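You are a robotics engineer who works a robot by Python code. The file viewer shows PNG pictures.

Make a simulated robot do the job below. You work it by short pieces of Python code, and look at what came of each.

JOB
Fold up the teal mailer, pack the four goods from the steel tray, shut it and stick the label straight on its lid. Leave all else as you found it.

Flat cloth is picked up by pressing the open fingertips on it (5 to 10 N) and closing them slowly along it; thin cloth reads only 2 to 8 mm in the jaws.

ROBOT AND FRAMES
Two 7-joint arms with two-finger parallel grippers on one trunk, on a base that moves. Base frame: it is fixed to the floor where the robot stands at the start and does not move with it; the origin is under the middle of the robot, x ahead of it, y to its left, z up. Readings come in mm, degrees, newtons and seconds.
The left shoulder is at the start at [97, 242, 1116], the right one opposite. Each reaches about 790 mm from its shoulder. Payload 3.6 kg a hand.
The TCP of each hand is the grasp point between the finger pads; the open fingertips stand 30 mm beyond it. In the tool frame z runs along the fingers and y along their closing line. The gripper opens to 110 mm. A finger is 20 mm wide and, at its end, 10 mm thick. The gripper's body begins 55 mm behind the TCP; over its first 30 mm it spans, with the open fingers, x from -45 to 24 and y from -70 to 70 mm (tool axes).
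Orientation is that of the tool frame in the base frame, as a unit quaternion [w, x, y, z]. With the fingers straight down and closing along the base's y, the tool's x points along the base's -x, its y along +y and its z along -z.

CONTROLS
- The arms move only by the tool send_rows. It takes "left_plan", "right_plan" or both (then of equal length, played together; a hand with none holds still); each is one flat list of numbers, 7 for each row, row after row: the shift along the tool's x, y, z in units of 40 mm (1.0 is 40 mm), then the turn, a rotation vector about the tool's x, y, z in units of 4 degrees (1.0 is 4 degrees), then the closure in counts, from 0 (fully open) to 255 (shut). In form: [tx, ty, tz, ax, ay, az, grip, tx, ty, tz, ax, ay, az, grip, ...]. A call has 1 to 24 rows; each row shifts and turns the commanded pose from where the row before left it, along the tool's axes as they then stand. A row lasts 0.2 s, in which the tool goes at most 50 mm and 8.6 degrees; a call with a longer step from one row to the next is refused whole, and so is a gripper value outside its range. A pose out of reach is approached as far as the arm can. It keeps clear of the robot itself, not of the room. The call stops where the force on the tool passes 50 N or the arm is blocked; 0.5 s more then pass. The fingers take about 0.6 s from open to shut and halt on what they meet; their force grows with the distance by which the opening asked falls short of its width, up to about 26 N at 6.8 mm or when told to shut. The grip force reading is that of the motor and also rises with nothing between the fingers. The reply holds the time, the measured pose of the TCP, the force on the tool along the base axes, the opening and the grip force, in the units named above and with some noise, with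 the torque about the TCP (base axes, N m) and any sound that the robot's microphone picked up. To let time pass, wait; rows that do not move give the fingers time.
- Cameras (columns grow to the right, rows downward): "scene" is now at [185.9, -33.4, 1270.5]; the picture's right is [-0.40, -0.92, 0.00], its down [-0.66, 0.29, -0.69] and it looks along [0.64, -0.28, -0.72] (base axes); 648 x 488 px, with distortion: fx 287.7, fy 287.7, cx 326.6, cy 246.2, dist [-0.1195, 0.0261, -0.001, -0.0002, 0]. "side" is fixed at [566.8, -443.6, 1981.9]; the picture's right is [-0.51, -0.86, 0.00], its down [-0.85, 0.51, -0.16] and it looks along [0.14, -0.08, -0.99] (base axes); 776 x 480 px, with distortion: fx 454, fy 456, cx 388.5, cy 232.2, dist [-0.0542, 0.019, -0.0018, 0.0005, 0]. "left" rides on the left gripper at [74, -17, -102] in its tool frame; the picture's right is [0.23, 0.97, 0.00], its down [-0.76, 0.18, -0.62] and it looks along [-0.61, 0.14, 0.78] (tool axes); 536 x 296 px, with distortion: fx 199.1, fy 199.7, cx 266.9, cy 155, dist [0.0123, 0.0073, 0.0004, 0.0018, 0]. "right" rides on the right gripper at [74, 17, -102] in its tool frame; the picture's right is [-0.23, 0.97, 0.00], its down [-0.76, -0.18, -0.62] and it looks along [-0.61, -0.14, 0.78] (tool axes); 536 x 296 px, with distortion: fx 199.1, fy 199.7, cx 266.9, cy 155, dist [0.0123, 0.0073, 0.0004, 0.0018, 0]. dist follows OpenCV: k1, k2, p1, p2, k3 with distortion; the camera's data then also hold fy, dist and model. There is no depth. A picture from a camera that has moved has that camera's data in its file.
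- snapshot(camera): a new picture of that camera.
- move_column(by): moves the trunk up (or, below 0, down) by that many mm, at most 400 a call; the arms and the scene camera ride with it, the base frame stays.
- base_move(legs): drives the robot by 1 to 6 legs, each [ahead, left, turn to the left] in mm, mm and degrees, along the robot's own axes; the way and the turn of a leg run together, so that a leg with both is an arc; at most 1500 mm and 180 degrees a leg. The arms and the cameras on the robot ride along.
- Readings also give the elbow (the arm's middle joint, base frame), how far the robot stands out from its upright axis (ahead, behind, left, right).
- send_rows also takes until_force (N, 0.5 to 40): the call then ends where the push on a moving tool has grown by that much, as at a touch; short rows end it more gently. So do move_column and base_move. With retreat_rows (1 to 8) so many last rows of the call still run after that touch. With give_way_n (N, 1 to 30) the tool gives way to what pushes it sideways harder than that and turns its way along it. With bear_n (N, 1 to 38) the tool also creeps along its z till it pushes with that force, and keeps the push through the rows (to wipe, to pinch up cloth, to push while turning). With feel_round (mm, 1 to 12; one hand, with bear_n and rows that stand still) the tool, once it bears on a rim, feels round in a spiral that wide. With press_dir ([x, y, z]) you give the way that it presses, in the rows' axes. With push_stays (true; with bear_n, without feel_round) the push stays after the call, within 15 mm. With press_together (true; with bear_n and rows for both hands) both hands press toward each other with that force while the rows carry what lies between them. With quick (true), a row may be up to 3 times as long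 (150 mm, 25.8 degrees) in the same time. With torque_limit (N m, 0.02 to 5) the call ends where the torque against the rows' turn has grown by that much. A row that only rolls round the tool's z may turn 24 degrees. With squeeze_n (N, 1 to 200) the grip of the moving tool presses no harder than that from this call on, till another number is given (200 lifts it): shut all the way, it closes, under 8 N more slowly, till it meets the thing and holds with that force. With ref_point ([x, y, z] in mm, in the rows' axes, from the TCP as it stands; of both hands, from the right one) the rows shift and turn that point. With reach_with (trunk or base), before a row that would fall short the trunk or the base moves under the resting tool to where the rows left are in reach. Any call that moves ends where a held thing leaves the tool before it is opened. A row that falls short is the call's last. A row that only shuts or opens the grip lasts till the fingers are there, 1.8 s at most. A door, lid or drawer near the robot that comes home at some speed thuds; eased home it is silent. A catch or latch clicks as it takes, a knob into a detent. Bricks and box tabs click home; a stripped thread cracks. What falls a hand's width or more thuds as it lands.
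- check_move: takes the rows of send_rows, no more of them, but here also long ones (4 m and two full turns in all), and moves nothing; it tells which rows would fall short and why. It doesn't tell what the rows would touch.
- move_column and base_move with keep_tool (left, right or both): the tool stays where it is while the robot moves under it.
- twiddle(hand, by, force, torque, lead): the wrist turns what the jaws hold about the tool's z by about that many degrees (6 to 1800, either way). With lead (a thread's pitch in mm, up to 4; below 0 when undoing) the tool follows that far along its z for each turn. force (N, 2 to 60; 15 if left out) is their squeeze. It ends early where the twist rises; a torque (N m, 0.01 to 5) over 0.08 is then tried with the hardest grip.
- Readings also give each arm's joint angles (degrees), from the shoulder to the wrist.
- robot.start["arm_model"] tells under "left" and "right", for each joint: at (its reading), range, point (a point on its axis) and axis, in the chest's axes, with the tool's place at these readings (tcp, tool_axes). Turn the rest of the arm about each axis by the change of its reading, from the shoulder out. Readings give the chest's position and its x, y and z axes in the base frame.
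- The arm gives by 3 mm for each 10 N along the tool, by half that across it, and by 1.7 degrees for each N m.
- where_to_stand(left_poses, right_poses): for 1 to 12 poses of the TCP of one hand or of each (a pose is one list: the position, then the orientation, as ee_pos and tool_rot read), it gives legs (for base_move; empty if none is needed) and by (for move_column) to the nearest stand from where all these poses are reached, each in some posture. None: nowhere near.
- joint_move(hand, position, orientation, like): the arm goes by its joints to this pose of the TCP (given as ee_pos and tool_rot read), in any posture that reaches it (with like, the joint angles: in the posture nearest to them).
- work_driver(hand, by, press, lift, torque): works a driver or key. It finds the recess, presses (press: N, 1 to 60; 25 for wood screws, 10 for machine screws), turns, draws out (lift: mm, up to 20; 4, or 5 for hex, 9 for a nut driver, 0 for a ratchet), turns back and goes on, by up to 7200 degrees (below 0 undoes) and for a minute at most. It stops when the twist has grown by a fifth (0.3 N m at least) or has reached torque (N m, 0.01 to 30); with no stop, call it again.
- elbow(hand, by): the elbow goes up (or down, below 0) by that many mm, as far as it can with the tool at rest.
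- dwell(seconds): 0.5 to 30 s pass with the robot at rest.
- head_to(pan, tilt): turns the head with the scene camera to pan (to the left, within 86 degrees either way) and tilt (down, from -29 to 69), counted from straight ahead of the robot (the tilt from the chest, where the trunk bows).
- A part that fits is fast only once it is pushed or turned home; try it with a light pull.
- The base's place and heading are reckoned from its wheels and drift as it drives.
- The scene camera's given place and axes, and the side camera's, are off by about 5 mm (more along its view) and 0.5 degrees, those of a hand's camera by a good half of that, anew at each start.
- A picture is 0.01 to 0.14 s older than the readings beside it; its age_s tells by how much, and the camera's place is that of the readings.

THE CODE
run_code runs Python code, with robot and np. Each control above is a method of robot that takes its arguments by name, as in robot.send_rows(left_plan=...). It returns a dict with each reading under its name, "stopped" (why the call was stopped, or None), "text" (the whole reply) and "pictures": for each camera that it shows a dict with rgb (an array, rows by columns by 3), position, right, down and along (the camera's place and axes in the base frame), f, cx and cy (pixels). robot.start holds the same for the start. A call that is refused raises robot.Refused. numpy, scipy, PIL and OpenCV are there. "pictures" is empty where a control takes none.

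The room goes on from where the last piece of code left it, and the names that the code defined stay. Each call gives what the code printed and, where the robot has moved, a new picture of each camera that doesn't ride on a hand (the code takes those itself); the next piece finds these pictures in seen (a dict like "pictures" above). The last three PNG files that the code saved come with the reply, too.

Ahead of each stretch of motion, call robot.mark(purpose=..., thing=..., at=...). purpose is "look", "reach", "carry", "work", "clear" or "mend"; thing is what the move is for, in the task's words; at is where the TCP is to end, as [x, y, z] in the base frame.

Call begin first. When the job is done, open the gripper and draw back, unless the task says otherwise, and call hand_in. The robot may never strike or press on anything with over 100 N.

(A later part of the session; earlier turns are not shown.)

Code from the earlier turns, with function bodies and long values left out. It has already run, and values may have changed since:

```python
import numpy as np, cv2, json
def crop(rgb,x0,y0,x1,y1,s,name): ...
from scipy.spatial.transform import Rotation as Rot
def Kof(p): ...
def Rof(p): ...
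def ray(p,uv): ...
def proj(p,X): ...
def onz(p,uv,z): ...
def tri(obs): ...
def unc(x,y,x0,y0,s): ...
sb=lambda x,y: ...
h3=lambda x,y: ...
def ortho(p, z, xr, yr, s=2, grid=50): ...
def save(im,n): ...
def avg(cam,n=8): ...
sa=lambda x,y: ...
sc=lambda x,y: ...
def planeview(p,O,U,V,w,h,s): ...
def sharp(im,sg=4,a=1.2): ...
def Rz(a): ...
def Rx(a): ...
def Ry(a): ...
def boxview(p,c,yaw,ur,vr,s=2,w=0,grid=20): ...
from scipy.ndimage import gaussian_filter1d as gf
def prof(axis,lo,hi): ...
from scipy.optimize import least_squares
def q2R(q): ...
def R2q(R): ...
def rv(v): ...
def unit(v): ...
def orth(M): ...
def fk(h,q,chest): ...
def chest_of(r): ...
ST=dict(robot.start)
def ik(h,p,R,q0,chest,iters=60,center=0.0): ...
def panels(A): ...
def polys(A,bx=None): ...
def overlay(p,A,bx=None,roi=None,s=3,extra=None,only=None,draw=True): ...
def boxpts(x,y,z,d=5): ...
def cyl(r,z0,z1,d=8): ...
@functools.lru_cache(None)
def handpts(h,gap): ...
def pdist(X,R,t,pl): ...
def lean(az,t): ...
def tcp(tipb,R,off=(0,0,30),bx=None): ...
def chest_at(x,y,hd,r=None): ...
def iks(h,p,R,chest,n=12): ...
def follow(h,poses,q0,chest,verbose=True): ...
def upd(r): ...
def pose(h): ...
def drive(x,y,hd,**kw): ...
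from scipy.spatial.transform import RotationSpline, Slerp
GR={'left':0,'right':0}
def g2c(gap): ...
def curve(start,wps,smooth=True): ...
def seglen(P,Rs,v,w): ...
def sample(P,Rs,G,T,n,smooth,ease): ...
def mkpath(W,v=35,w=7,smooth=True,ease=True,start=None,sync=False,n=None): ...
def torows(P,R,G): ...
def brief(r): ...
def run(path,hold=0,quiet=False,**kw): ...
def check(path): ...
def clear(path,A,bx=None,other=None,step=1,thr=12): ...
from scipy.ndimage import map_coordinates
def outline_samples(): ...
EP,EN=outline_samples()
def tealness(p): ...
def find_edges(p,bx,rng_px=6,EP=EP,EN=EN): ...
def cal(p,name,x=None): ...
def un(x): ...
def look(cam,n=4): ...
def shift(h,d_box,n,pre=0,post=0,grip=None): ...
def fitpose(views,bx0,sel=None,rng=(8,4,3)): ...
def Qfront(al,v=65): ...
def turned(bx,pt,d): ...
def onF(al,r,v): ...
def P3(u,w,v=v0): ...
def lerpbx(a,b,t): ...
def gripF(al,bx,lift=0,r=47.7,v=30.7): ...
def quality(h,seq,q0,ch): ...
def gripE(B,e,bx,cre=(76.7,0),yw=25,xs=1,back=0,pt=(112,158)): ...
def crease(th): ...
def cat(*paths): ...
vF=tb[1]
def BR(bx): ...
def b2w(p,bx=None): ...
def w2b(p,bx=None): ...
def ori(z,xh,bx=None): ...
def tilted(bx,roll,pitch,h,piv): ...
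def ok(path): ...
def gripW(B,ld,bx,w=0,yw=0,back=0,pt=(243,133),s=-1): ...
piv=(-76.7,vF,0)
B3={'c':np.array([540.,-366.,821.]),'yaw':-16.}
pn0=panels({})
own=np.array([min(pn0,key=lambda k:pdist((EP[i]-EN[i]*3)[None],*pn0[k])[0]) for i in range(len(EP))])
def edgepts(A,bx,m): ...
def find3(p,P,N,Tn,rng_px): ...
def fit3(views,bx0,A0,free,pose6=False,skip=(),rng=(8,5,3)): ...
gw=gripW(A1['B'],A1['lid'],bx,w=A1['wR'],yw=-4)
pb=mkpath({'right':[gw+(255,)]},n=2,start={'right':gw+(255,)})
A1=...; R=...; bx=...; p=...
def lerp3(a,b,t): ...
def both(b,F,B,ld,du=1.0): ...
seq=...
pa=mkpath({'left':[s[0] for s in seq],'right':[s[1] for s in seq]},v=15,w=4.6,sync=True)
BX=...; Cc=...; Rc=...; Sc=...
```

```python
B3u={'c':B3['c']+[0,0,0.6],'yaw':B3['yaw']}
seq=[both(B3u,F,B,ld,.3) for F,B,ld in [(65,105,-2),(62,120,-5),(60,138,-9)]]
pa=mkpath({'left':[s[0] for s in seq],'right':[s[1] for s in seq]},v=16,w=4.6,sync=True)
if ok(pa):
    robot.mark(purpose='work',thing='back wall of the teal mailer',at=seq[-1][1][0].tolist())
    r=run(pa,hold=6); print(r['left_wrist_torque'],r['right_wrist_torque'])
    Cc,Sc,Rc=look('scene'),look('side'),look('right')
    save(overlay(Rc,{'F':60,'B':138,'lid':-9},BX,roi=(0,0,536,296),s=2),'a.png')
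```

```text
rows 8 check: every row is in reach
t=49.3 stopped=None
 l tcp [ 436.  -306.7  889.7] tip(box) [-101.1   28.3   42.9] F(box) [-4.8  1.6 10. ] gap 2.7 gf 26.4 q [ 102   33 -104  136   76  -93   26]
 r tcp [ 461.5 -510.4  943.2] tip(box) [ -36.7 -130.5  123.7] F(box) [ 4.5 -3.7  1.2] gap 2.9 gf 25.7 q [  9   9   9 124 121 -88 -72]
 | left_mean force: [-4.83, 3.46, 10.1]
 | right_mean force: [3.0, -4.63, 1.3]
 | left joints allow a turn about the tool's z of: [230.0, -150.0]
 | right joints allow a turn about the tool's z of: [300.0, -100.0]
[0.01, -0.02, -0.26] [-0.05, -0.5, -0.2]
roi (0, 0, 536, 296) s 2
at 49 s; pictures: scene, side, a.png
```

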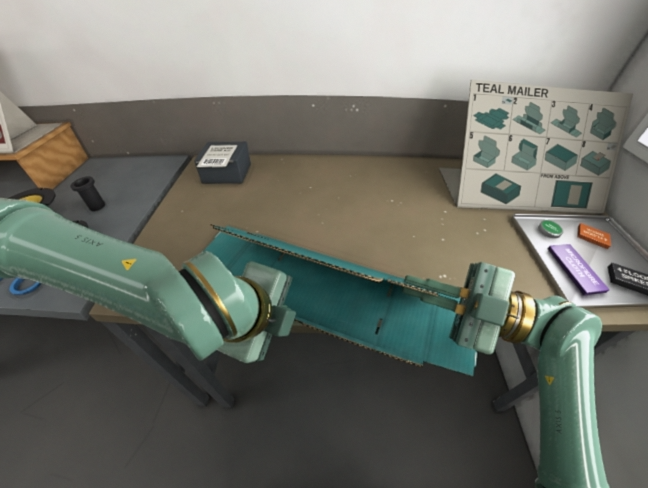

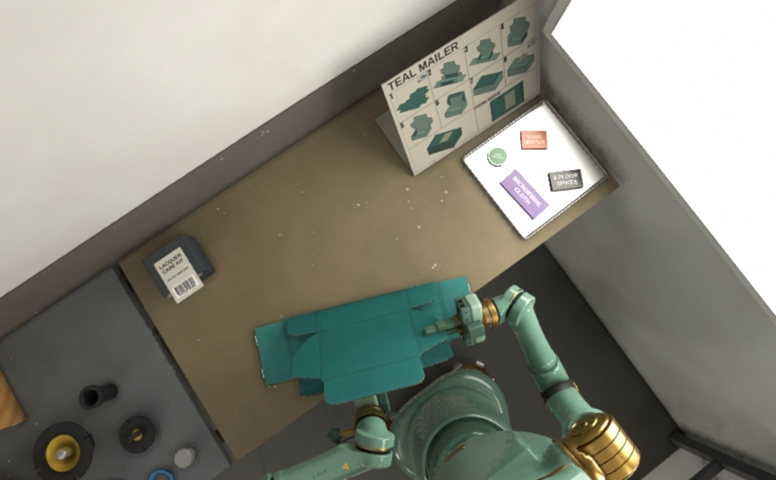

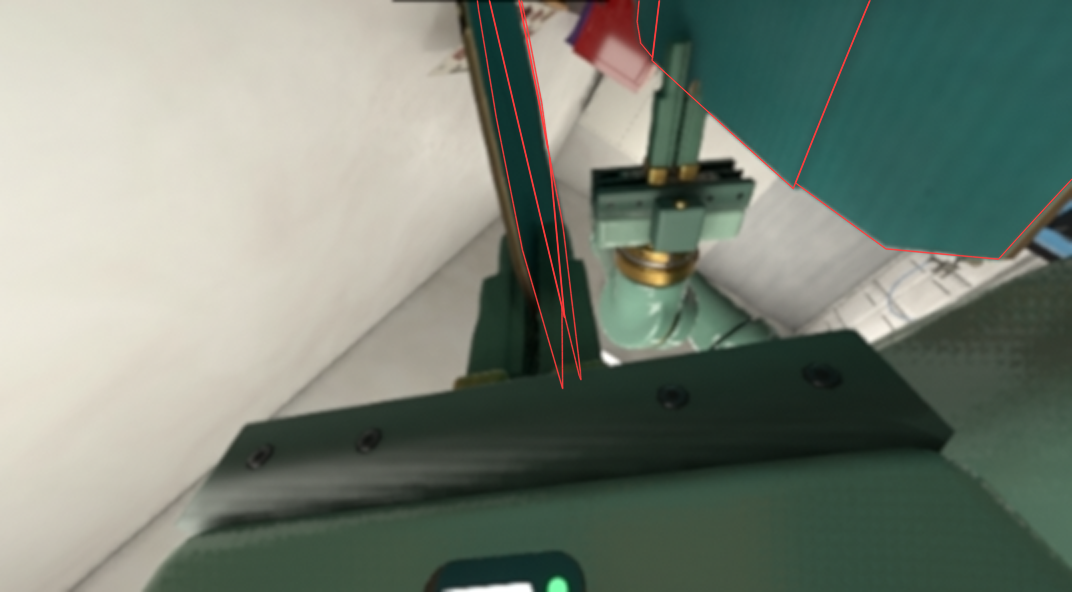

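```python
B3u={'c':B3['c']+[0,0,1.2],'yaw':B3['yaw']}
seq=[both(B3u,F,B,ld,-0.5) for F,B,ld in [(64,120,-6),(70,100,-3),(76,82,-2)]]
pa=mkpath({'left':[s[0] for s in seq],'right':[s[1] for s in seq]},v=22,w=6.5,sync=True)
pb=mkpath({'right':[seq[-1][1]+(g2c(60),)]},n=2,start={'right':seq[-1][1]+(255,)})
if ok(pa):
    robot.mark(purpose='work',thing='back wall of the teal mailer',at=seq[-1][1][0].tolist())
    r=run(cat(pa,pb),hold=2); print(r['left_wrist_torque'],r['right_wrist_torque'])
    Cc,Sc,Rc=look('scene'),look('side'),look('right')
    A1,BX=fit3([Cc,Sc],B3,{'F':76,'B':82,'lid':-2},['B','lid','T','wR','wL','eBR','eBL'],skip=('F','eFL','eFR'))
    save(overlay(Rc,A1,BX,roi=(0,0,536,230),s=2),'a.png')
    save(overlay(Sc,A1,BX,roi=(240,220,520,420),s=3),'b.png')
```

```text
rows 8 check: every row is in reach
t=52.9 stopped=None
 l tcp [ 457.8 -312.7  897.7] tip(box) [-86.4  28.7  47.6] F(box) [-3.  -1.  12.2] gap 2.7 gf 26.3 q [ 106   28 -101  120  102  -91   11]
 r tcp [ 595.3 -547.9  978.4] tip(box) [ 103.3 -129.7  159.3] F(box) [ 0.1 -0.3 -1.6] gap 60.2 gf 0.2 q [ 32  23   1  98 128 -79 -28]
 | left_mean force: [-3.72, -0.46, 12.04]
 | right_mean force: [0.11, 0.08, -0.16]
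 | left joints allow a turn about the tool's z of: [190.0, -160.0]
 | right joints allow a turn about the tool's z of: [230.0, -190.0]
[0.11, -0.05, -0.01] [-0.04, 0.01, -0.04]
fit c [ 541.2 -365.4  821. ] yaw -15.8 [1.2 0.6 0.2] {'B': 70.1, 'lid': 3.1, 'T': 0.6, 'wR': 2.3, 'wL': 2.3, 'eBR': 0.1, 'eBL': 1.6} [93, 101] res 0.15
roi (0, 0, 536, 230) s 2
roi (240, 220, 520, 420) s 3
at 53 s; pictures: scene, side, a.png, b.png
```

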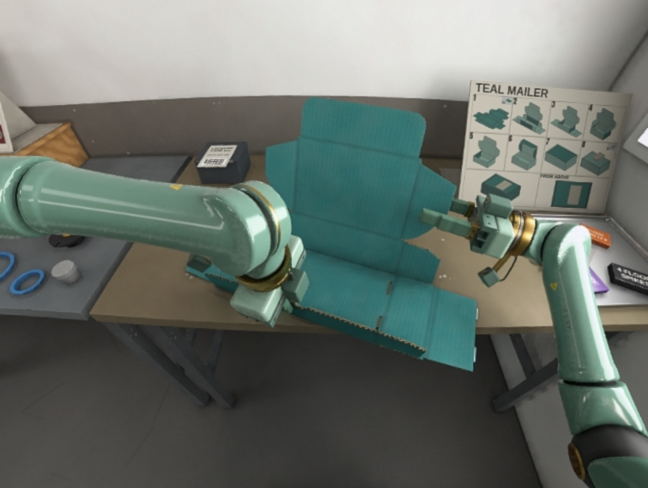

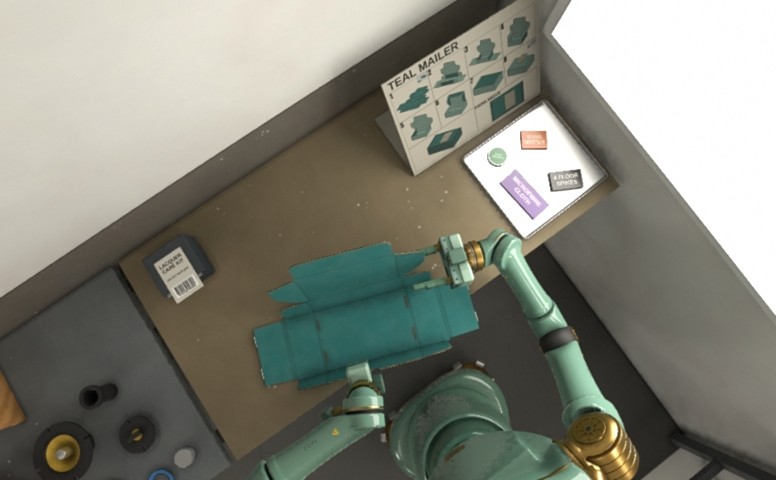

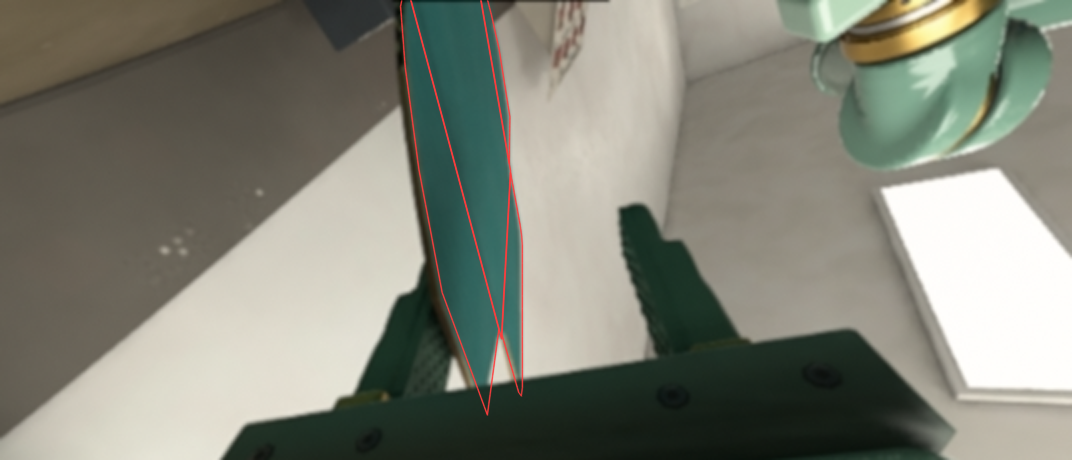

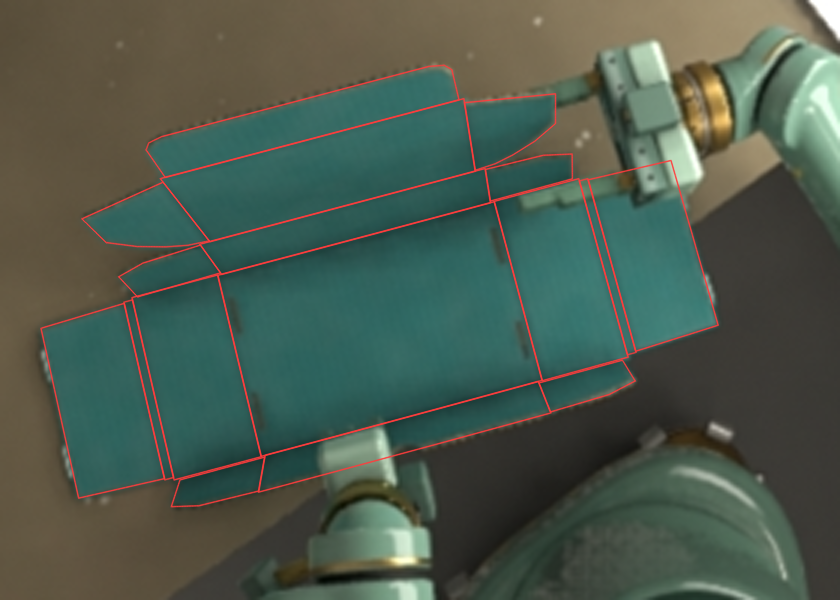

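```python
def est(h):
    p,R=pose(h); F=np.array(ST[h+'_force'],float)
    if np.linalg.norm(F)>2: p=p-R@(np.array([.15,.15,.3])*(R.T@F))
    return p,R,GR[h]
_mk=mkpath
def mkpath(W,start=None,**k):
    st={h:est(h) for h in W}; st.update(start or {}); return _mk(W,start=st,**k)
BX={'c':np.array([541.2,-365.4,821.]),'yaw':-15.8}
pr,Rr=pose('right')
Re=ori(lean(-90,52),(-1,0,0))
WR=[(tcp((122,-195,150),Rr),Rr,g2c(60)),(tcp((128,-222,75),Re),Re,255)]
WL=[gripF(88,BX,0,r=48.6,v=28.7)]
pa=mkpath({'right':WR,'left':WL},v=18,w=5)
clear(pa,{'F':88,'B':65,'lid':0},thr=20)
if ok(pa):
    robot.mark(purpose='reach',thing='right back corner flap of the teal mailer',at=WR[-1][0].tolist())
    r=run(pa,hold=3); print(r['left_wrist_torque'])
    Cc,Sc,Rc=look('scene'),look('side'),look('right')
    A1,BX=fit3([Cc,Sc],BX,{'F':88,'B':64,'lid':0},['B','lid','T','wR','wL','eBR','eBL'],skip=('F','eFL','eFR'),rng=(12,8,4,3))
    save(overlay(Cc,A1,BX,roi=(150,70,520,400),s=2.5),'a.png')
```

```text
near: {('l', 'fing', 'F'): (0.0, 2), ('r', 'fing', 'wR'): (0.0, 0)}
rows 22 check: every row is in reach
t=59.0 stopped=None
 l tcp [ 473.3 -314.4  899.5] tip(box) [-78.1  30.6  48.5] F(box) [ 1.  -2.1  4.2] gap 2.7 gf 25.8 q [ 107   24 -101  108  118  -95    1]
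 r tcp [ 596.9 -636.9  913.3] tip(box) [ 127.5 -222.4   73.8] F(box) [-0.3 -0.3  0. ] gap 0.0 gf 20.8 q [ 47  55 -27  96 125 -81  63]
 | left_mean force: [0.9, -1.13, 4.77]
 | right_mean force: [0.19, 0.02, -0.19]
 | left joints allow a turn about the tool's z of: [210.0, -210.0]
 | right joints allow a turn about the tool's z of: [120.0, -270.0]
[-0.1, -0.21, -0.05]
fit c [ 541.1 -364.1  821. ] yaw -16.0 [-0.1  1.3 -0.2] {'B': 58.0, 'lid': 1.9, 'T': 1.0, 'wR': 3.3, 'wL': 2.1, 'eBR': 0.2, 'eBL': 1.7} [97, 115] res 0.13
roi (150, 70, 520, 400) s 2.5
at 59 s; pictures: scene, side, a.png
```

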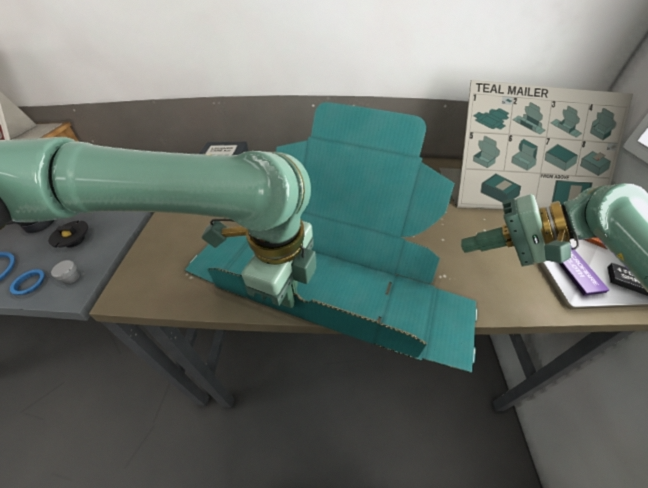

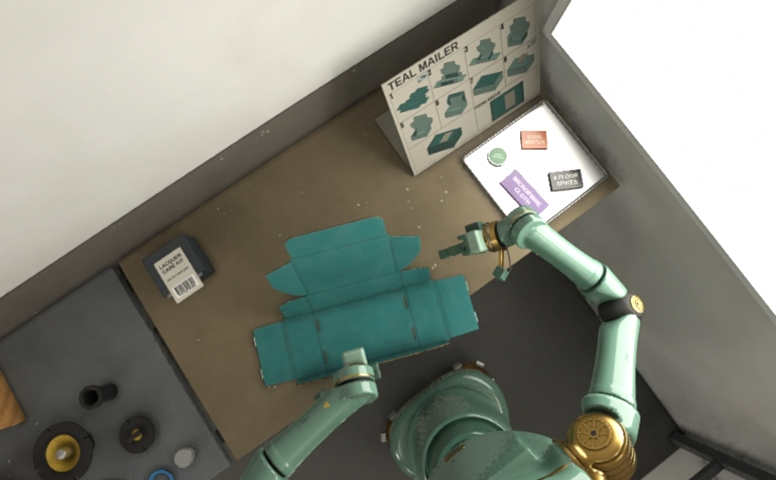

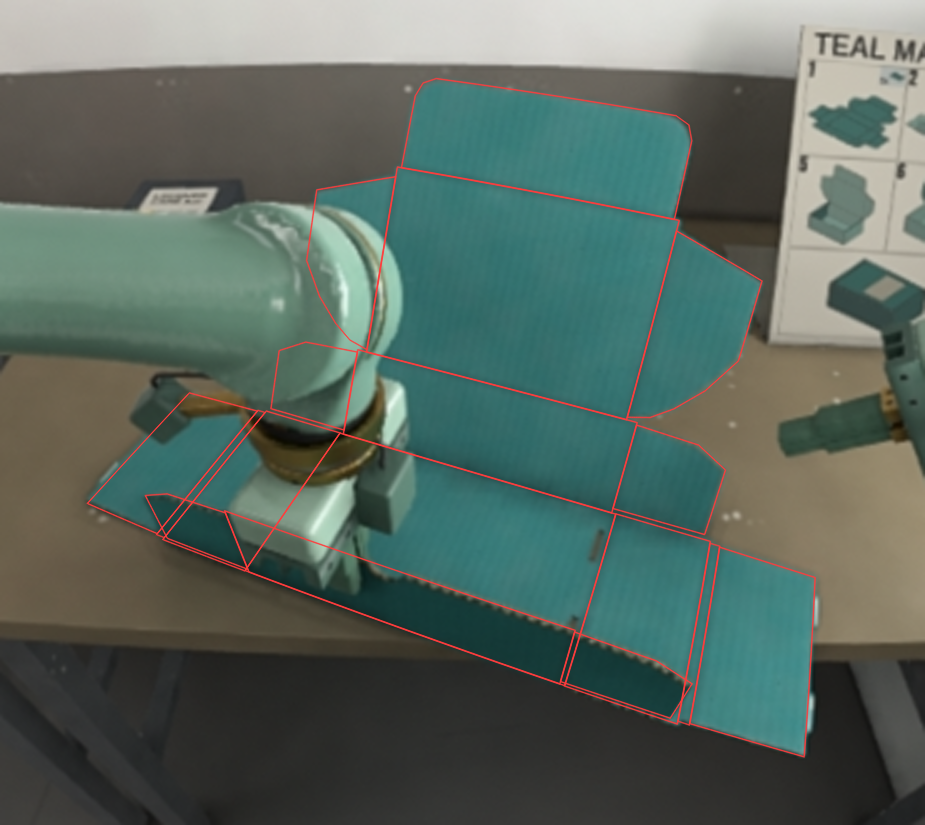

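```python
B4={'c':np.array([533.,-366.,821.]),'yaw':-3.}
gF=lambda a,b,l=0:gripF(a,b,l,r=48.8,v=29.5)
WL=[gF(88+(128-88)*t,lerpbx(BX,B4,t),.6) for t in (.33,.66,1)]
pa=mkpath({'left':WL},v=18,w=5)
if ok(pa):
    robot.mark(purpose='work',thing='front wall of the teal mailer',at=WL[-1][0].tolist())
    r=run(pa,hold=5); print(r['left_wrist_torque'])
    pa=mkpath({'left':[gF(104,B4,.3),gF(80,B4,-.5)]},v=25,w=7)
    r=run(pa,hold=2); print(r['left_wrist_torque'])
    Cc,Sc,Rc=look('scene'),look('side'),look('right')
    A1,BX=fit3([Cc,Sc],B4,{'F':80,'B':58,'lid':2},['B','lid','T','wR','wL','eBR','eBL'],skip=('F','eFL','eFR'),rng=(12,8,4,3))
    p,R=pose('left'); print('left tip',w2b(p+R[:,2]*30))
```

```text
rows 9 check: left hand would fall short: row 9 (row 9: joint 5 at its end (1 is at the shoulder); short by 3.0 mm and 3.0 degrees; another posture of the arm reaches the last pose; with reach_with the robot looks for a place from which the rows are in reach)
at 59 s; pictures: scene, side
```

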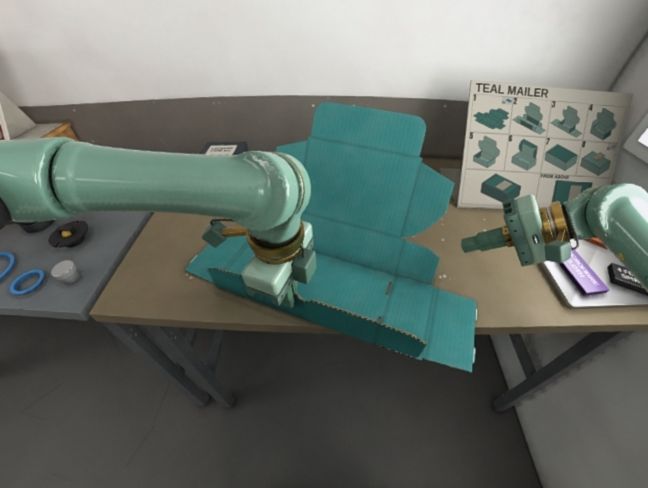

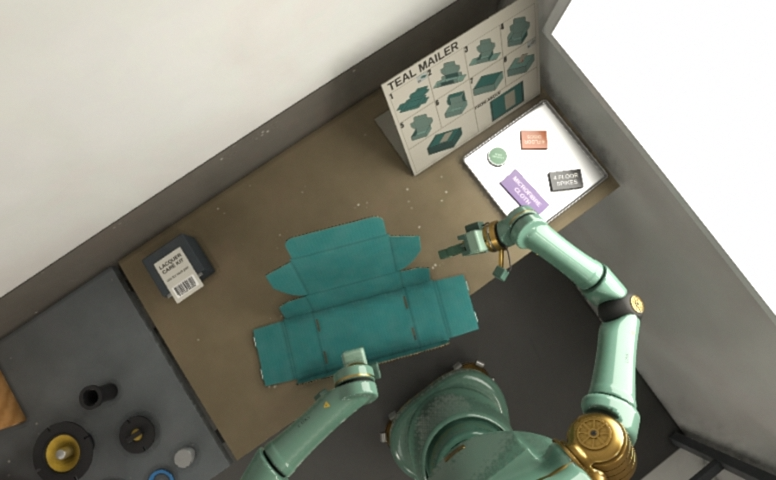

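```python
WL=[gF(88+(123-88)*t,lerpbx(BX,B4,t),.6) for t in (.33,.66,1)]
pa=mkpath({'left':WL},v=18,w=5)
if ok(pa):
    robot.mark(purpose='work',thing='front wall of the teal mailer',at=WL[-1][0].tolist())
    r=run(pa,hold=4,quiet=True); print(r['left_wrist_torque'],r['left_force'])
    pa=mkpath({'left':[gF(102,B4,.3),gF(80,B4,-.5)]},v=25,w=7)
    r=run(pa,hold=2); print(r['left_wrist_torque'])
    Cc,Sc,Rc=look('scene'),look('side'),look('right')
    A1,BX=fit3([Cc,Sc],B4,{'F':80,'B':58,'lid':2},['B','lid','T','wR','wL','eBR','eBL'],skip=('F','eFL','eFR'),rng=(12,8,4,3))
    p,R=pose('left'); print('left tip',w2b(p+R[:,2]*30))
```

```text
rows 8 check: every row is in reach
[0.01, -0.12, -0.03] [-0.1, 0.0, 1.3]
t=63.4 stopped=None
 l tcp [ 444.9 -332.1  898.4] tip(box) [-96.1   5.5  47.9] F(box) [0.6 0.8 4. ] gap 2.7 gf 26.2 q [ 107   22 -100  118  108  -96   28]
 r tcp [ 597.1 -637.1  913.2] tip(box) [ 128.7 -223.4   73.8] F(box) [-0.8 -1.2  0.7] gap 0.0 gf 20.2 q [ 47  55 -27  96 125 -81  63]
 | left_mean force: [1.0, -0.38, 4.34]
 | right_mean force: [-0.16, 0.27, -0.21]
 | left joints allow a turn about the tool's z of: [210.0, -150.0]
[0.05, -0.17, 0.09]
fit c [ 533.6 -364.9  821. ] yaw -2.8 [0.6 1.1 0.2] {'B': 54.5, 'lid': 1.5, 'T': 1.1, 'wR': 3.2, 'wL': 2.1, 'eBR': 1.4, 'eBL': 1.4} [102, 114] res 0.13
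left tip [-84.9  28.4  47.9]
at 63 s; pictures: scene, side
```

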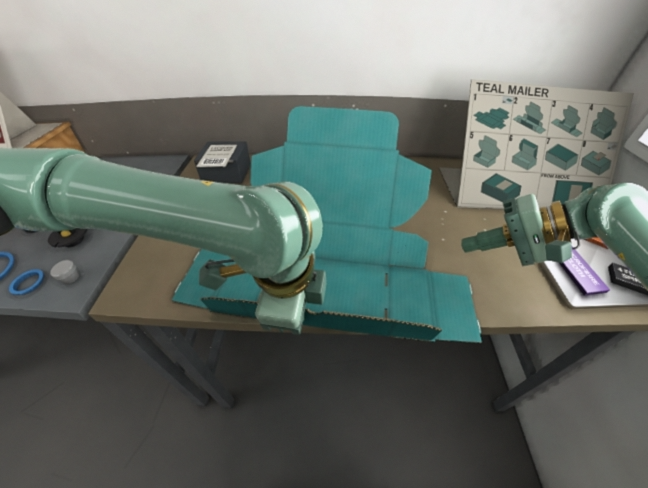

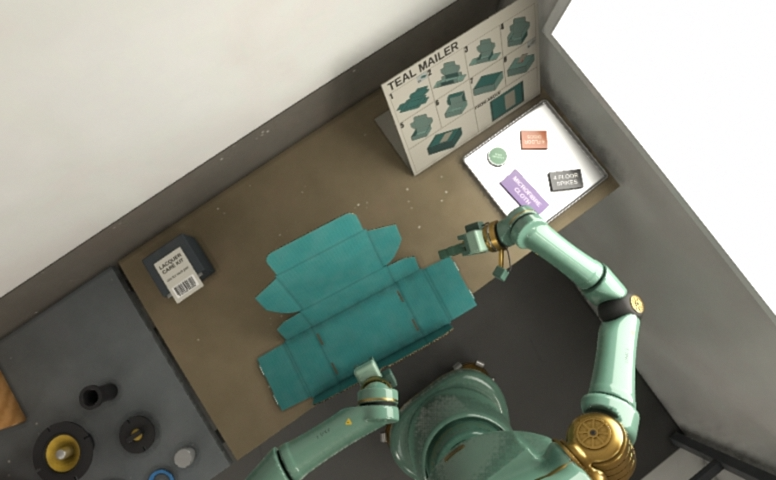

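```python
def touch(h,R,A,name,pt,bx=None,gap=0,nsign=-1,marg=1.3,dmax=60):
    "tip position at which the fingers just touch panel `name` from its outer (nsign=-1) side, aimed at flat point pt"
    Rp_,t,pl=panels(A)[name]; P=Rp_@np.array([pt[0],pt[1],0.])+t; m=nsign*Rp_[:,2]
    F=handpts(h,gap)[0]; Rb=BR(bx or BX).T@R; Fb=(F-[0,0,30])@Rb.T
    for d in np.arange(dmax,-10,-.5):
        if pdist(Fb+P+m*d,Rp_,t,pl).min()<marg+.6: break
    return P+m*d
B5={'c':np.array([508.,-366.,821.]),'yaw':4.1}
Re=ori(lean(-90,50),(-1,0,0),B5)
Aq={'F':87,'B':54,'lid':1.5}
tb=[touch('right',Re,dict(Aq,B=B,eBR=e),'eBR',(76.7+44,-170),B5) for e,B in [(0,53),(20,58),(45,60),(70,57),(95,54),(115,52),(135,50)]]
tf=[touch('right',Re,dict(Aq,eFR=e),'eFR',(-76.7-40,-170),B5) for e in (0,22,45,70,95,115,132)]
print(np.array(tb));print(np.array(tf))
for e,B,t_ in zip((0,20,45,70,95,115,135),(53,58,60,57,54,52,50),tb):
    g=tcp(t_,Re,bx=B5); gl=gF(87,B5)
    print(e,end=' ');clear({'right':([g]*2,[Re]*2,[255]*2)},dict(Aq,B=B,eBR=e),bx=B5,other=gl+(249,),thr=12)
for e,t_ in zip((0,22,45,70,95,115,132),tf):
    g=tcp(t_,Re,bx=B5)
    print(e,end=' ');clear({'right':([g]*2,[Re]*2,[255]*2)},dict(Aq,eBR=70,eFR=e),bx=B5,other=gl+(249,),thr=12)
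```

```text
[[ 125.5 -170.    18.3]
 [  99.2 -173.    37.8]
 [  75.9 -165.3   51.3]
 [  62.9 -146.9   61.4]
 [  59.8 -121.6   66.7]
 [  63.4 -103.8   66.2]
 [  72.3  -86.4   61.1]]
[[ -92.3 -170.    39.2]
 [ -71.7 -171.2   40.3]
 [ -51.4 -164.2   41.4]
 [ -33.5 -145.9   42.3]
 [ -26.  -122.1   42.7]
 [ -26.6 -106.    42.7]
 [ -31.3  -92.4   42.4]]
0 near: {('r', 'fing', 'eBR'): (1.6, 0), ('r', 'fing', 'table'): (11.6, 0)}
20 near: {('r', 'fing', 'eBR'): (1.7, 1)}
45 near: {('r', 'fing', 'eBR'): (1.6, 0)}
70 near: {('r', 'fing', 'eBR'): (1.7, 1)}
95 near: {('r', 'fing', 'eBR'): (1.8, 1)}
115 near: {('r', 'fing', 'eBR'): (1.8, 0)}
135 near: {('r', 'fing', 'eBR'): (1.5, 0)}
0 near: {('r', 'fing', 'eFR'): (1.5, 1)}
22 near: {('r', 'fing', 'eFR'): (1.5, 1)}
45 near: {('r', 'fing', 'eFR'): (1.6, 0)}
70 near: {('r', 'fing', 'eFR'): (1.4, 0)}
95 near: {('r', 'fing', 'eFR'): (1.8, 1)}
115 near: {('r', 'fing', 'eFR'): (1.6, 0)}
132 near: {('r', 'fing', 'eFR'): (1.8, 0)}
at 63 s; pictures: none, as the robot has not moved
```

```python
T5=lambda t,R=None:(tcp(t,Re if R is None else R,bx=B5),Re if R is None else R)
tb=[touch('right',Re,dict(Aq,B=B,eBR=e),'eBR',(76.7+a,-171),B5) for e,B,a in [(18,59,44),(45,63,40),(70,63,36),(95,62,34),(120,61,33)]]
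tf=[touch('right',Re,dict(Aq,eFR=e),'eFR',(-76.7-38,-171),B5) for e in (0,22,45,70,95,123)]
p1=mkpath({'left':[gF(87,B5,-1.0)],'right':[T5((138,-212,34))]},v=14,w=4)
s1={'right':T5((138,-212,34))+(255,)}
p2=mkpath({'right':[T5((137,-174,22))]+[T5(t) for t in tb]},v=12,start=s1)
s2={'right':T5(tb[-1])+(255,)}
p3=mkpath({'right':[T5(tb[-3]+[-3,-6,0]),T5((10,-192,50)),T5((-70,-208,42)),T5((-99,-197,39)),T5(tf[0]+[-4,0,0])]},v=24,start=s2)
s3={'right':T5(tf[0]+[-4,0,0])+(255,)}
p4=mkpath({'right':[T5(t) for t in tf[1:]]},v=12,start=s3)
Rpr=ori((0,0,-1),(0,-1,0),B5)
s4={'right':T5(tf[-1])+(255,)}
Rhalf=Slerp([0,1],Rot.from_matrix([Re,Rpr]))(0.25).as_matrix()
p5=mkpath({'right':[T5(tf[-3]+[2,-8,2]),T5((-20,-172,85),Rhalf),T5((15,-137,118),Rpr)+(0,)]},v=24,w=7.5,start=s4)
clear(cat(p1),Aq,bx=B5,thr=10);clear(p3,dict(Aq,B=58,eBR=70),bx=B5,other=gF(87,B5)+(249,),thr=10);clear(p5,dict(Aq,B=58,eBR=70,eFR=70),bx=B5,other=gF(87,B5)+(249,),thr=10)
print(np.array(tb))
if ok(cat(p1,p2,p3,p4,p5)):
    robot.mark(purpose='work',thing='right back corner flap of the teal mailer',at=s2['right'][0].tolist())
    r=run(cat(p1,p2),hold=1); print(r['left_wrist_torque'])
    Cc,Sc,Rc=look('scene',2),look('side',2),look('right',2)
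    save(overlay(Rc,dict(Aq,B=61,eBR=120),B5,roi=(0,0,536,260),s=2),'a.png')
```

```text
near: {('l', 'fing', 'F'): (0.0, 5)}
near: {('r', 'fing', 'eBR'): (0.0, 1), ('r', 'fing', 'eFR'): (5.8, 11)}
near: {('r', 'fing', 'eFR'): (0.0, 0)}
[[  99.9 -174.    37.4]
 [  70.7 -166.    47.9]
 [  52.1 -147.2   53. ]
 [  45.1 -121.5   55.3]
 [  48.2  -99.3   53.5]]
rows 62 check: every row is in reach
t=68.5 stopped=None
 l tcp [ 424.  -342.9  899.8] tip(box) [-109.4   16.9   48.8] F(box) [-0.9  1.   3.8] gap 2.7 gf 26.0 q [ 108   20 -101  116  118  -96   34]
 r tcp [ 565.6 -482.8  892.6] tip(box) [ 34.9 -93.4  52.3] F(box) [-0.1 -1.4  0. ] gap 0.0 gf 20.5 q [ 56  37 -40  96 119 -89  66]
 | left joints allow a turn about the tool's z of: [240.0, -190.0]
 | right joints allow a turn about the tool's z of: [150.0, -270.0]
[-0.19, -0.01, 0.02]
roi (0, 0, 536, 260) s 2
at 69 s; pictures: scene, side, a.png
```

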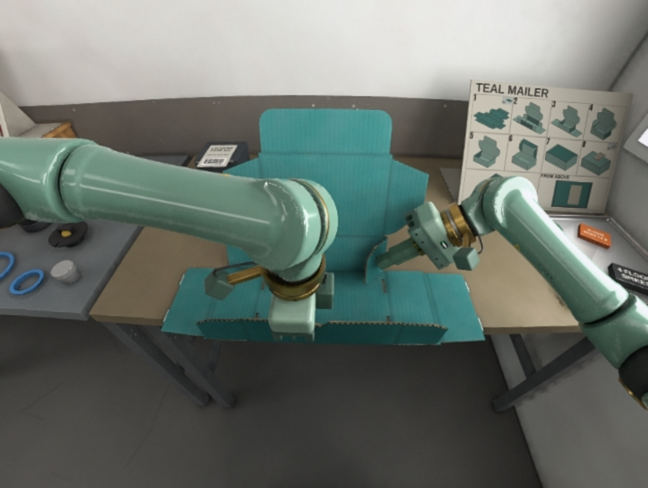

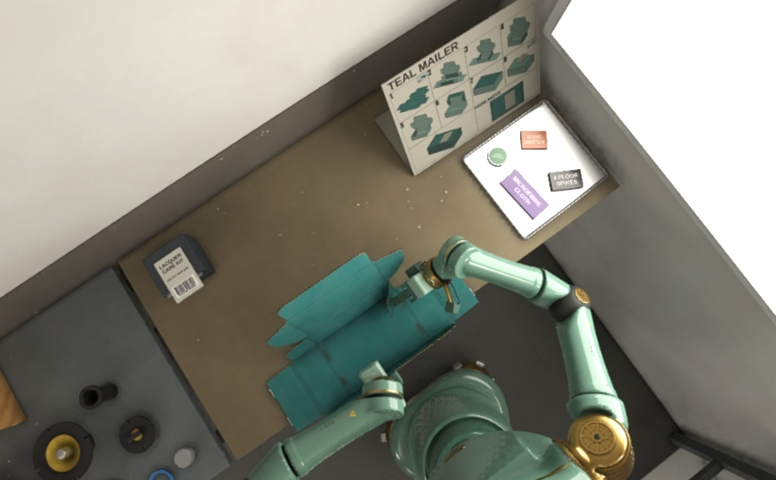

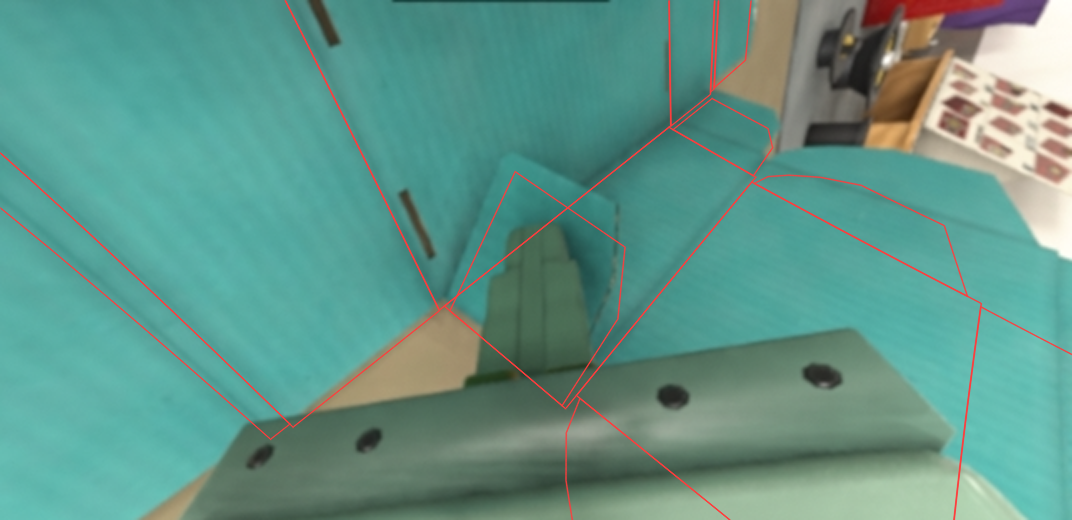

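```python
BX=dict(B5)
robot.mark(purpose='work',thing='right front corner flap of the teal mailer',at=s4['right'][0].tolist())
r=run(cat(p3,p4),hold=1,quiet=True); print(r['stopped'],r['right_force'])
robot.mark(purpose='reach',thing='right corner flaps of the teal mailer',at=p5['right'][0][-1].tolist())
r=run(p5); print(r['left_wrist_torque'])
Cc,Sc,Rc,Lc=look('scene'),look('side'),look('right',3),look('left',3)
A1,BX=fit3([Cc,Sc],B5,{'F':87,'B':62,'lid':1.5,'wR':3,'wL':2,'T':1},['B'],skip=('F','eFL','eFR','eBR'),rng=(14,8,4,3))
A1.update(eBR=70,eFR=70)
save(overlay(Rc,A1,BX,roi=(0,0,536,260),s=2.5),'a.png')
save(overlay(Cc,A1,BX,roi=(310,200,490,350),s=5),'b.png')
```

```text
None [1.2, 0.4, -0.8]
t=77.1 stopped=None
 l tcp [ 424.4 -343.   899.8] tip(box) [-80.5  29.1  48.8] F(box) [-0.8  0.7  3.2] gap 2.7 gf 26.1 q [ 108   19 -101  116  118  -96   34]
 r tcp [ 532.5 -501.7  969. ] tip(box) [  14.7 -137.1  118. ] F(box) [-0.3 -0.6  0.1] gap 109.7 gf 0.1 q [  91   31  -67  102  137 -139   33]
 | right joints allow a turn about the tool's z of: [190.0, -220.0]
[-0.06, -0.11, 0.06]
fit c [ 505.8 -363.6  821. ] yaw 4.5 [-2.2  2.4  0.4] {'B': 58.9} [89, 93] res 0.20
roi (0, 0, 536, 260) s 2.5
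roi (310, 200, 490, 350) s 5
at 77 s; pictures: scene, side, a.png, b.png
```

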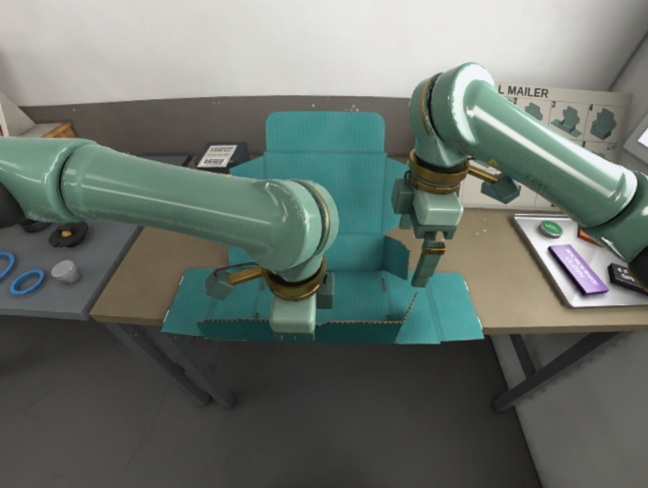

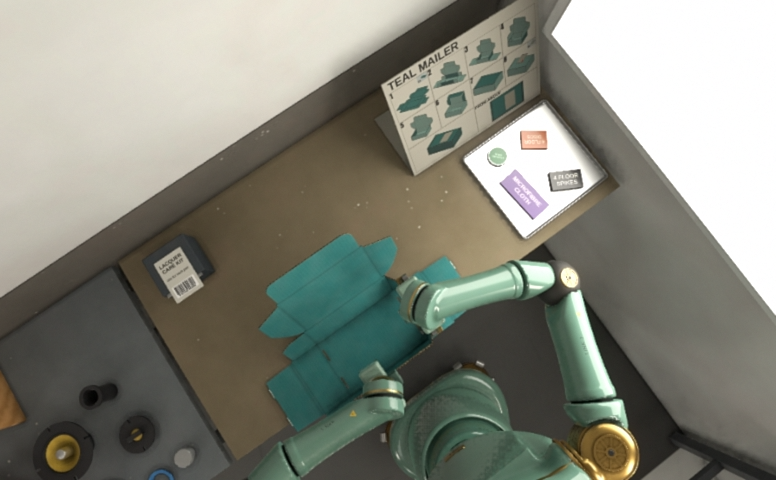

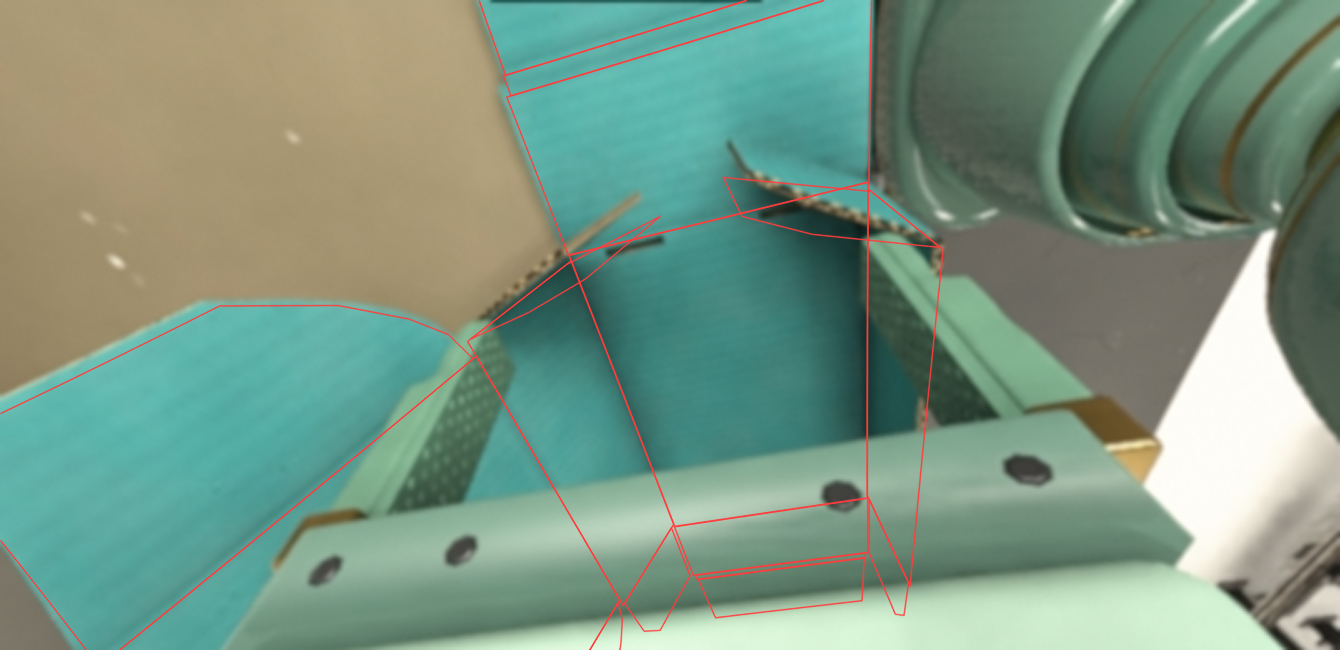

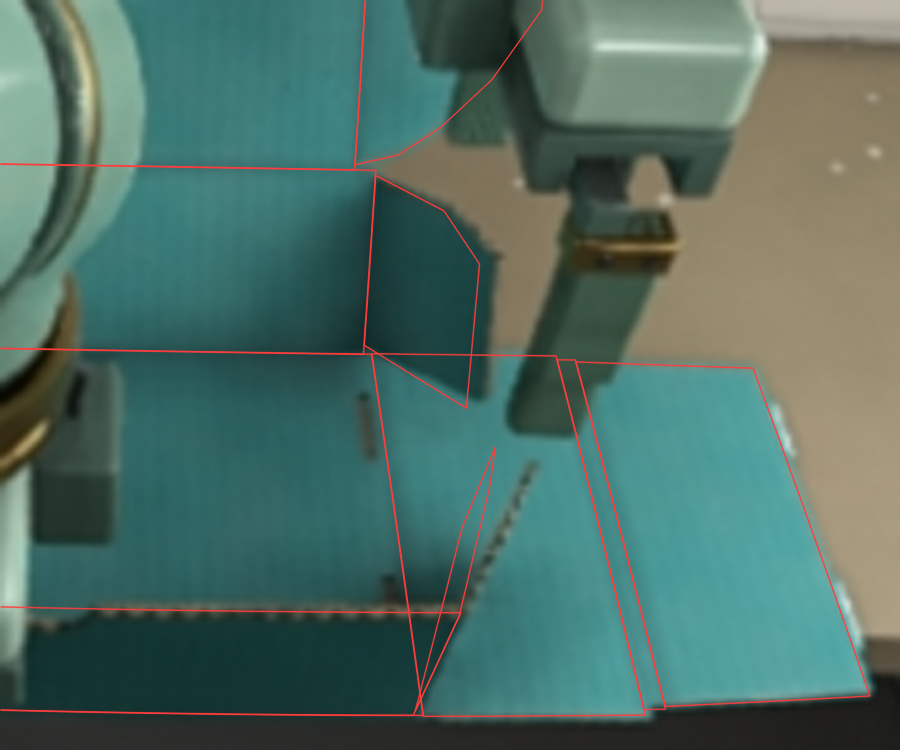

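```python
def solveA(obs,A0,free,bx=None):
    "obs: (picture, pixel, panel, flat point)"
    def res(x):
        pn=panels(dict(A0,**dict(zip(free,x)))); return np.concatenate([proj(p,b2w(pn[k][0]@np.array([*pt,0.])+pn[k][1],bx))[0]-uv for p,uv,k,pt in obs])
    so=least_squares(res,[A0.get(k,0.) for k in free]); print(dict(zip(free,np.round(so.x,1))),so.fun); return dict(A0,**dict(zip(free,map(float,so.x))))
A1=solveA([(Rc,unc(747,172,0,0,2.5),'eFR',(-134,-190)),(Rc,unc(729,143,0,0,2.5),'eFR',(-81,-190)),(Rc,unc(640,196,0,0,2.5),'eBR',(81,-190)),(Cc,unc(535,462,310,200,5),'eFR',(-134,-190)),(Cc,unc(495,255,310,200,5),'eBR',(134,-190)),(Cc,unc(488,402,310,200,5),'eBR',(81,-190))],A1,['eFR','eBR'])
Rpr=ori((0,0,-1),(0,-1,0))
def earpt(B,s=42):
    Rp_,t,_=panels(dict(A1,B=B))['eBR']; return Rp_@np.array([147.3,-117.7-s,0])+t
def pressrow(ur,uf,w,v=-139): return (tcp(((ur+uf)/2,v,w),Rpr),Rpr,g2c(ur-uf))
WR=[pressrow(earpt(59)[0]+3,-25,92)]
for B,uf in [(59,-27),(68,-38),(77,-40),(85,-40),(91,-40)]:
    q=earpt(B); WR.append(pressrow(q[0],max(uf,q[0]-110),q[2]+(0 if B<90 else 1))); print(B,q)
pa=mkpath({'right':WR,'left':[gF(87+4*t,BX,0) for t in np.linspace(0,1,len(WR))]},v=7,sync=True)
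clear({'right':tuple(x[-2:] for x in pa['right'])},dict(A1,B=91,F=91),thr=20)
if ok(pa):
    robot.mark(purpose='work',thing='right corner flaps of the teal mailer',at=WR[-1][0].tolist())
    r=run(pa,hold=1)
    Cc,Sc,Rc=look('scene',2),look('side',2),look('right',2)
    save(overlay(Rc,dict(A1,B=91,F=91),BX,roi=(100,0,436,200),s=3),'a.png')
```

```text
{'eFR': np.float64(58.4), 'eBR': np.float64(61.7)} [ 2.6  1.7  1.1  0.   2.3 -0.8  0.5  0.3  1.6  1.1  0.3  0.3]
59 [  81.4 -137.6   79.6]
68 [  68.9 -137.6   79.3]
77 [  56.5 -137.6   77.1]
85 [  46.  -137.6   73.6]
91 [  38.5 -137.6   69.9]
near: {('r', 'fing', 'eFR'): (0.4, 1), ('r', 'fing', 'eBR'): (0.5, 1), ('r', 'fing', 'wR'): (10.2, 0), ('r', 'body', 'lid'): (4.9, 0), ('r', 'body', 'T'): (16.5, 0), ('r', 'body', 'wR'): (2.2, 0)}
rows 11 check: every row is in reach
t=79.6 stopped=None
 l tcp [ 428.3 -340.8  900.3] tip(box) [-75.9  28.9  49.3] F(box) [-1.2 -0.1  0.1] gap 2.7 gf 26.1 q [ 108   20 -101  113  121  -96   30]
 r tcp [ 515.4 -501.1  924.6] tip(box) [  -0.9 -137.8   73.6] F(box) [-1.7 -1.6  4. ] gap 79.0 gf 0.1 q [  84   32  -67  108  128 -135   32]
 | left joints allow a turn about the tool's z of: [240.0, -190.0]
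 | right joints allow a turn about the tool's z of: [190.0, -220.0]
roi (100, 0, 436, 200) s 3
at 80 s; pictures: scene, side, a.png
```

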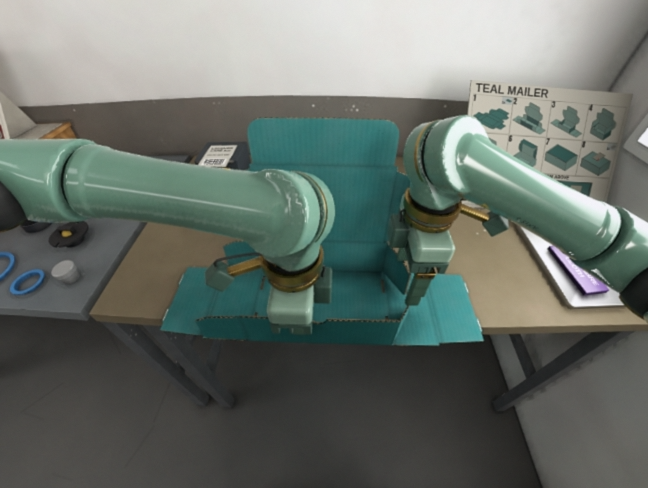

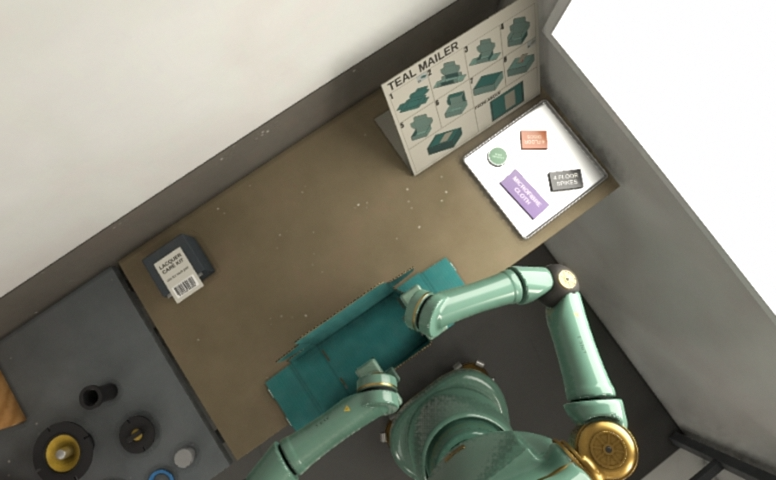

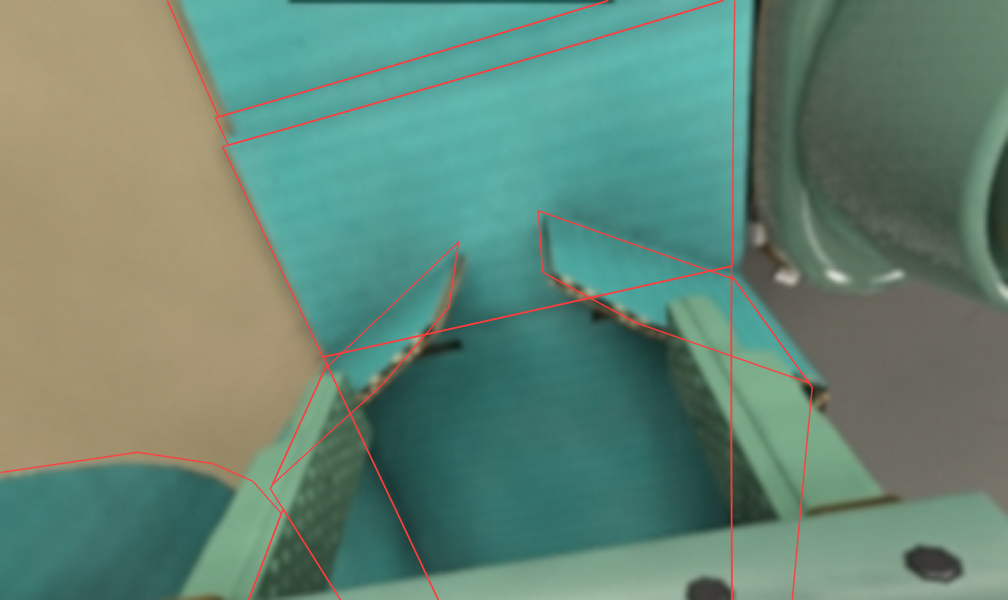

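```python
robot.mark(purpose='work',thing='right corner flaps of the teal mailer',at=(pose('right')[0]-[0,0,3]).tolist())
r=upd(robot.send_rows(right_plan=[0,0,0,0,0,0,GR['right']]*5,bear_n=20,push_stays=True)); brief(r); print(r['right_wrist_torque'],r['left_wrist_torque'])
Cc,Sc,Rc=look('scene'),look('side'),look('right',3)
A1,BX=fit3([Cc,Sc],BX,dict(A1,B=88,F=91),['B','lid'],skip=('F','eFL','eFR','eBR'),rng=(8,4,3))
save(overlay(Rc,A1,BX,roi=(100,0,436,200),s=3),'a.png')
```

```text
t=80.8 stopped=None
 l tcp [ 428.3 -341.   900.2] tip(box) [-76.   28.6  49.2] F(box) [ 0.9 -0.1  1.6] gap 2.7 gf 25.7 q [ 107   20 -101  113  121  -96   30]
 r tcp [ 513.6 -501.2  921.6] tip(box) [  -2.3 -137.8   70.6] F(box) [-6.2 -6.1 19.5] gap 77.1 gf 0.0 q [  83   32  -67  108  127 -135   32]
 | left_mean force: [0.03, 0.16, 1.74]
 | right_mean force: [-4.02, -2.76, 15.2]
 | right joints allow a turn about the tool's z of: [190.0, -220.0]
[-0.06, -0.32, -0.08] [-0.04, -0.03, 0.01]
fit c [ 504.8 -362.2  821. ] yaw 3.9 [-1.   1.4 -0.5] {'B': 94.0, 'lid': -7.3} [72, 65] res 0.27
roi (100, 0, 436, 200) s 3
at 81 s; pictures: scene, side, a.png
```

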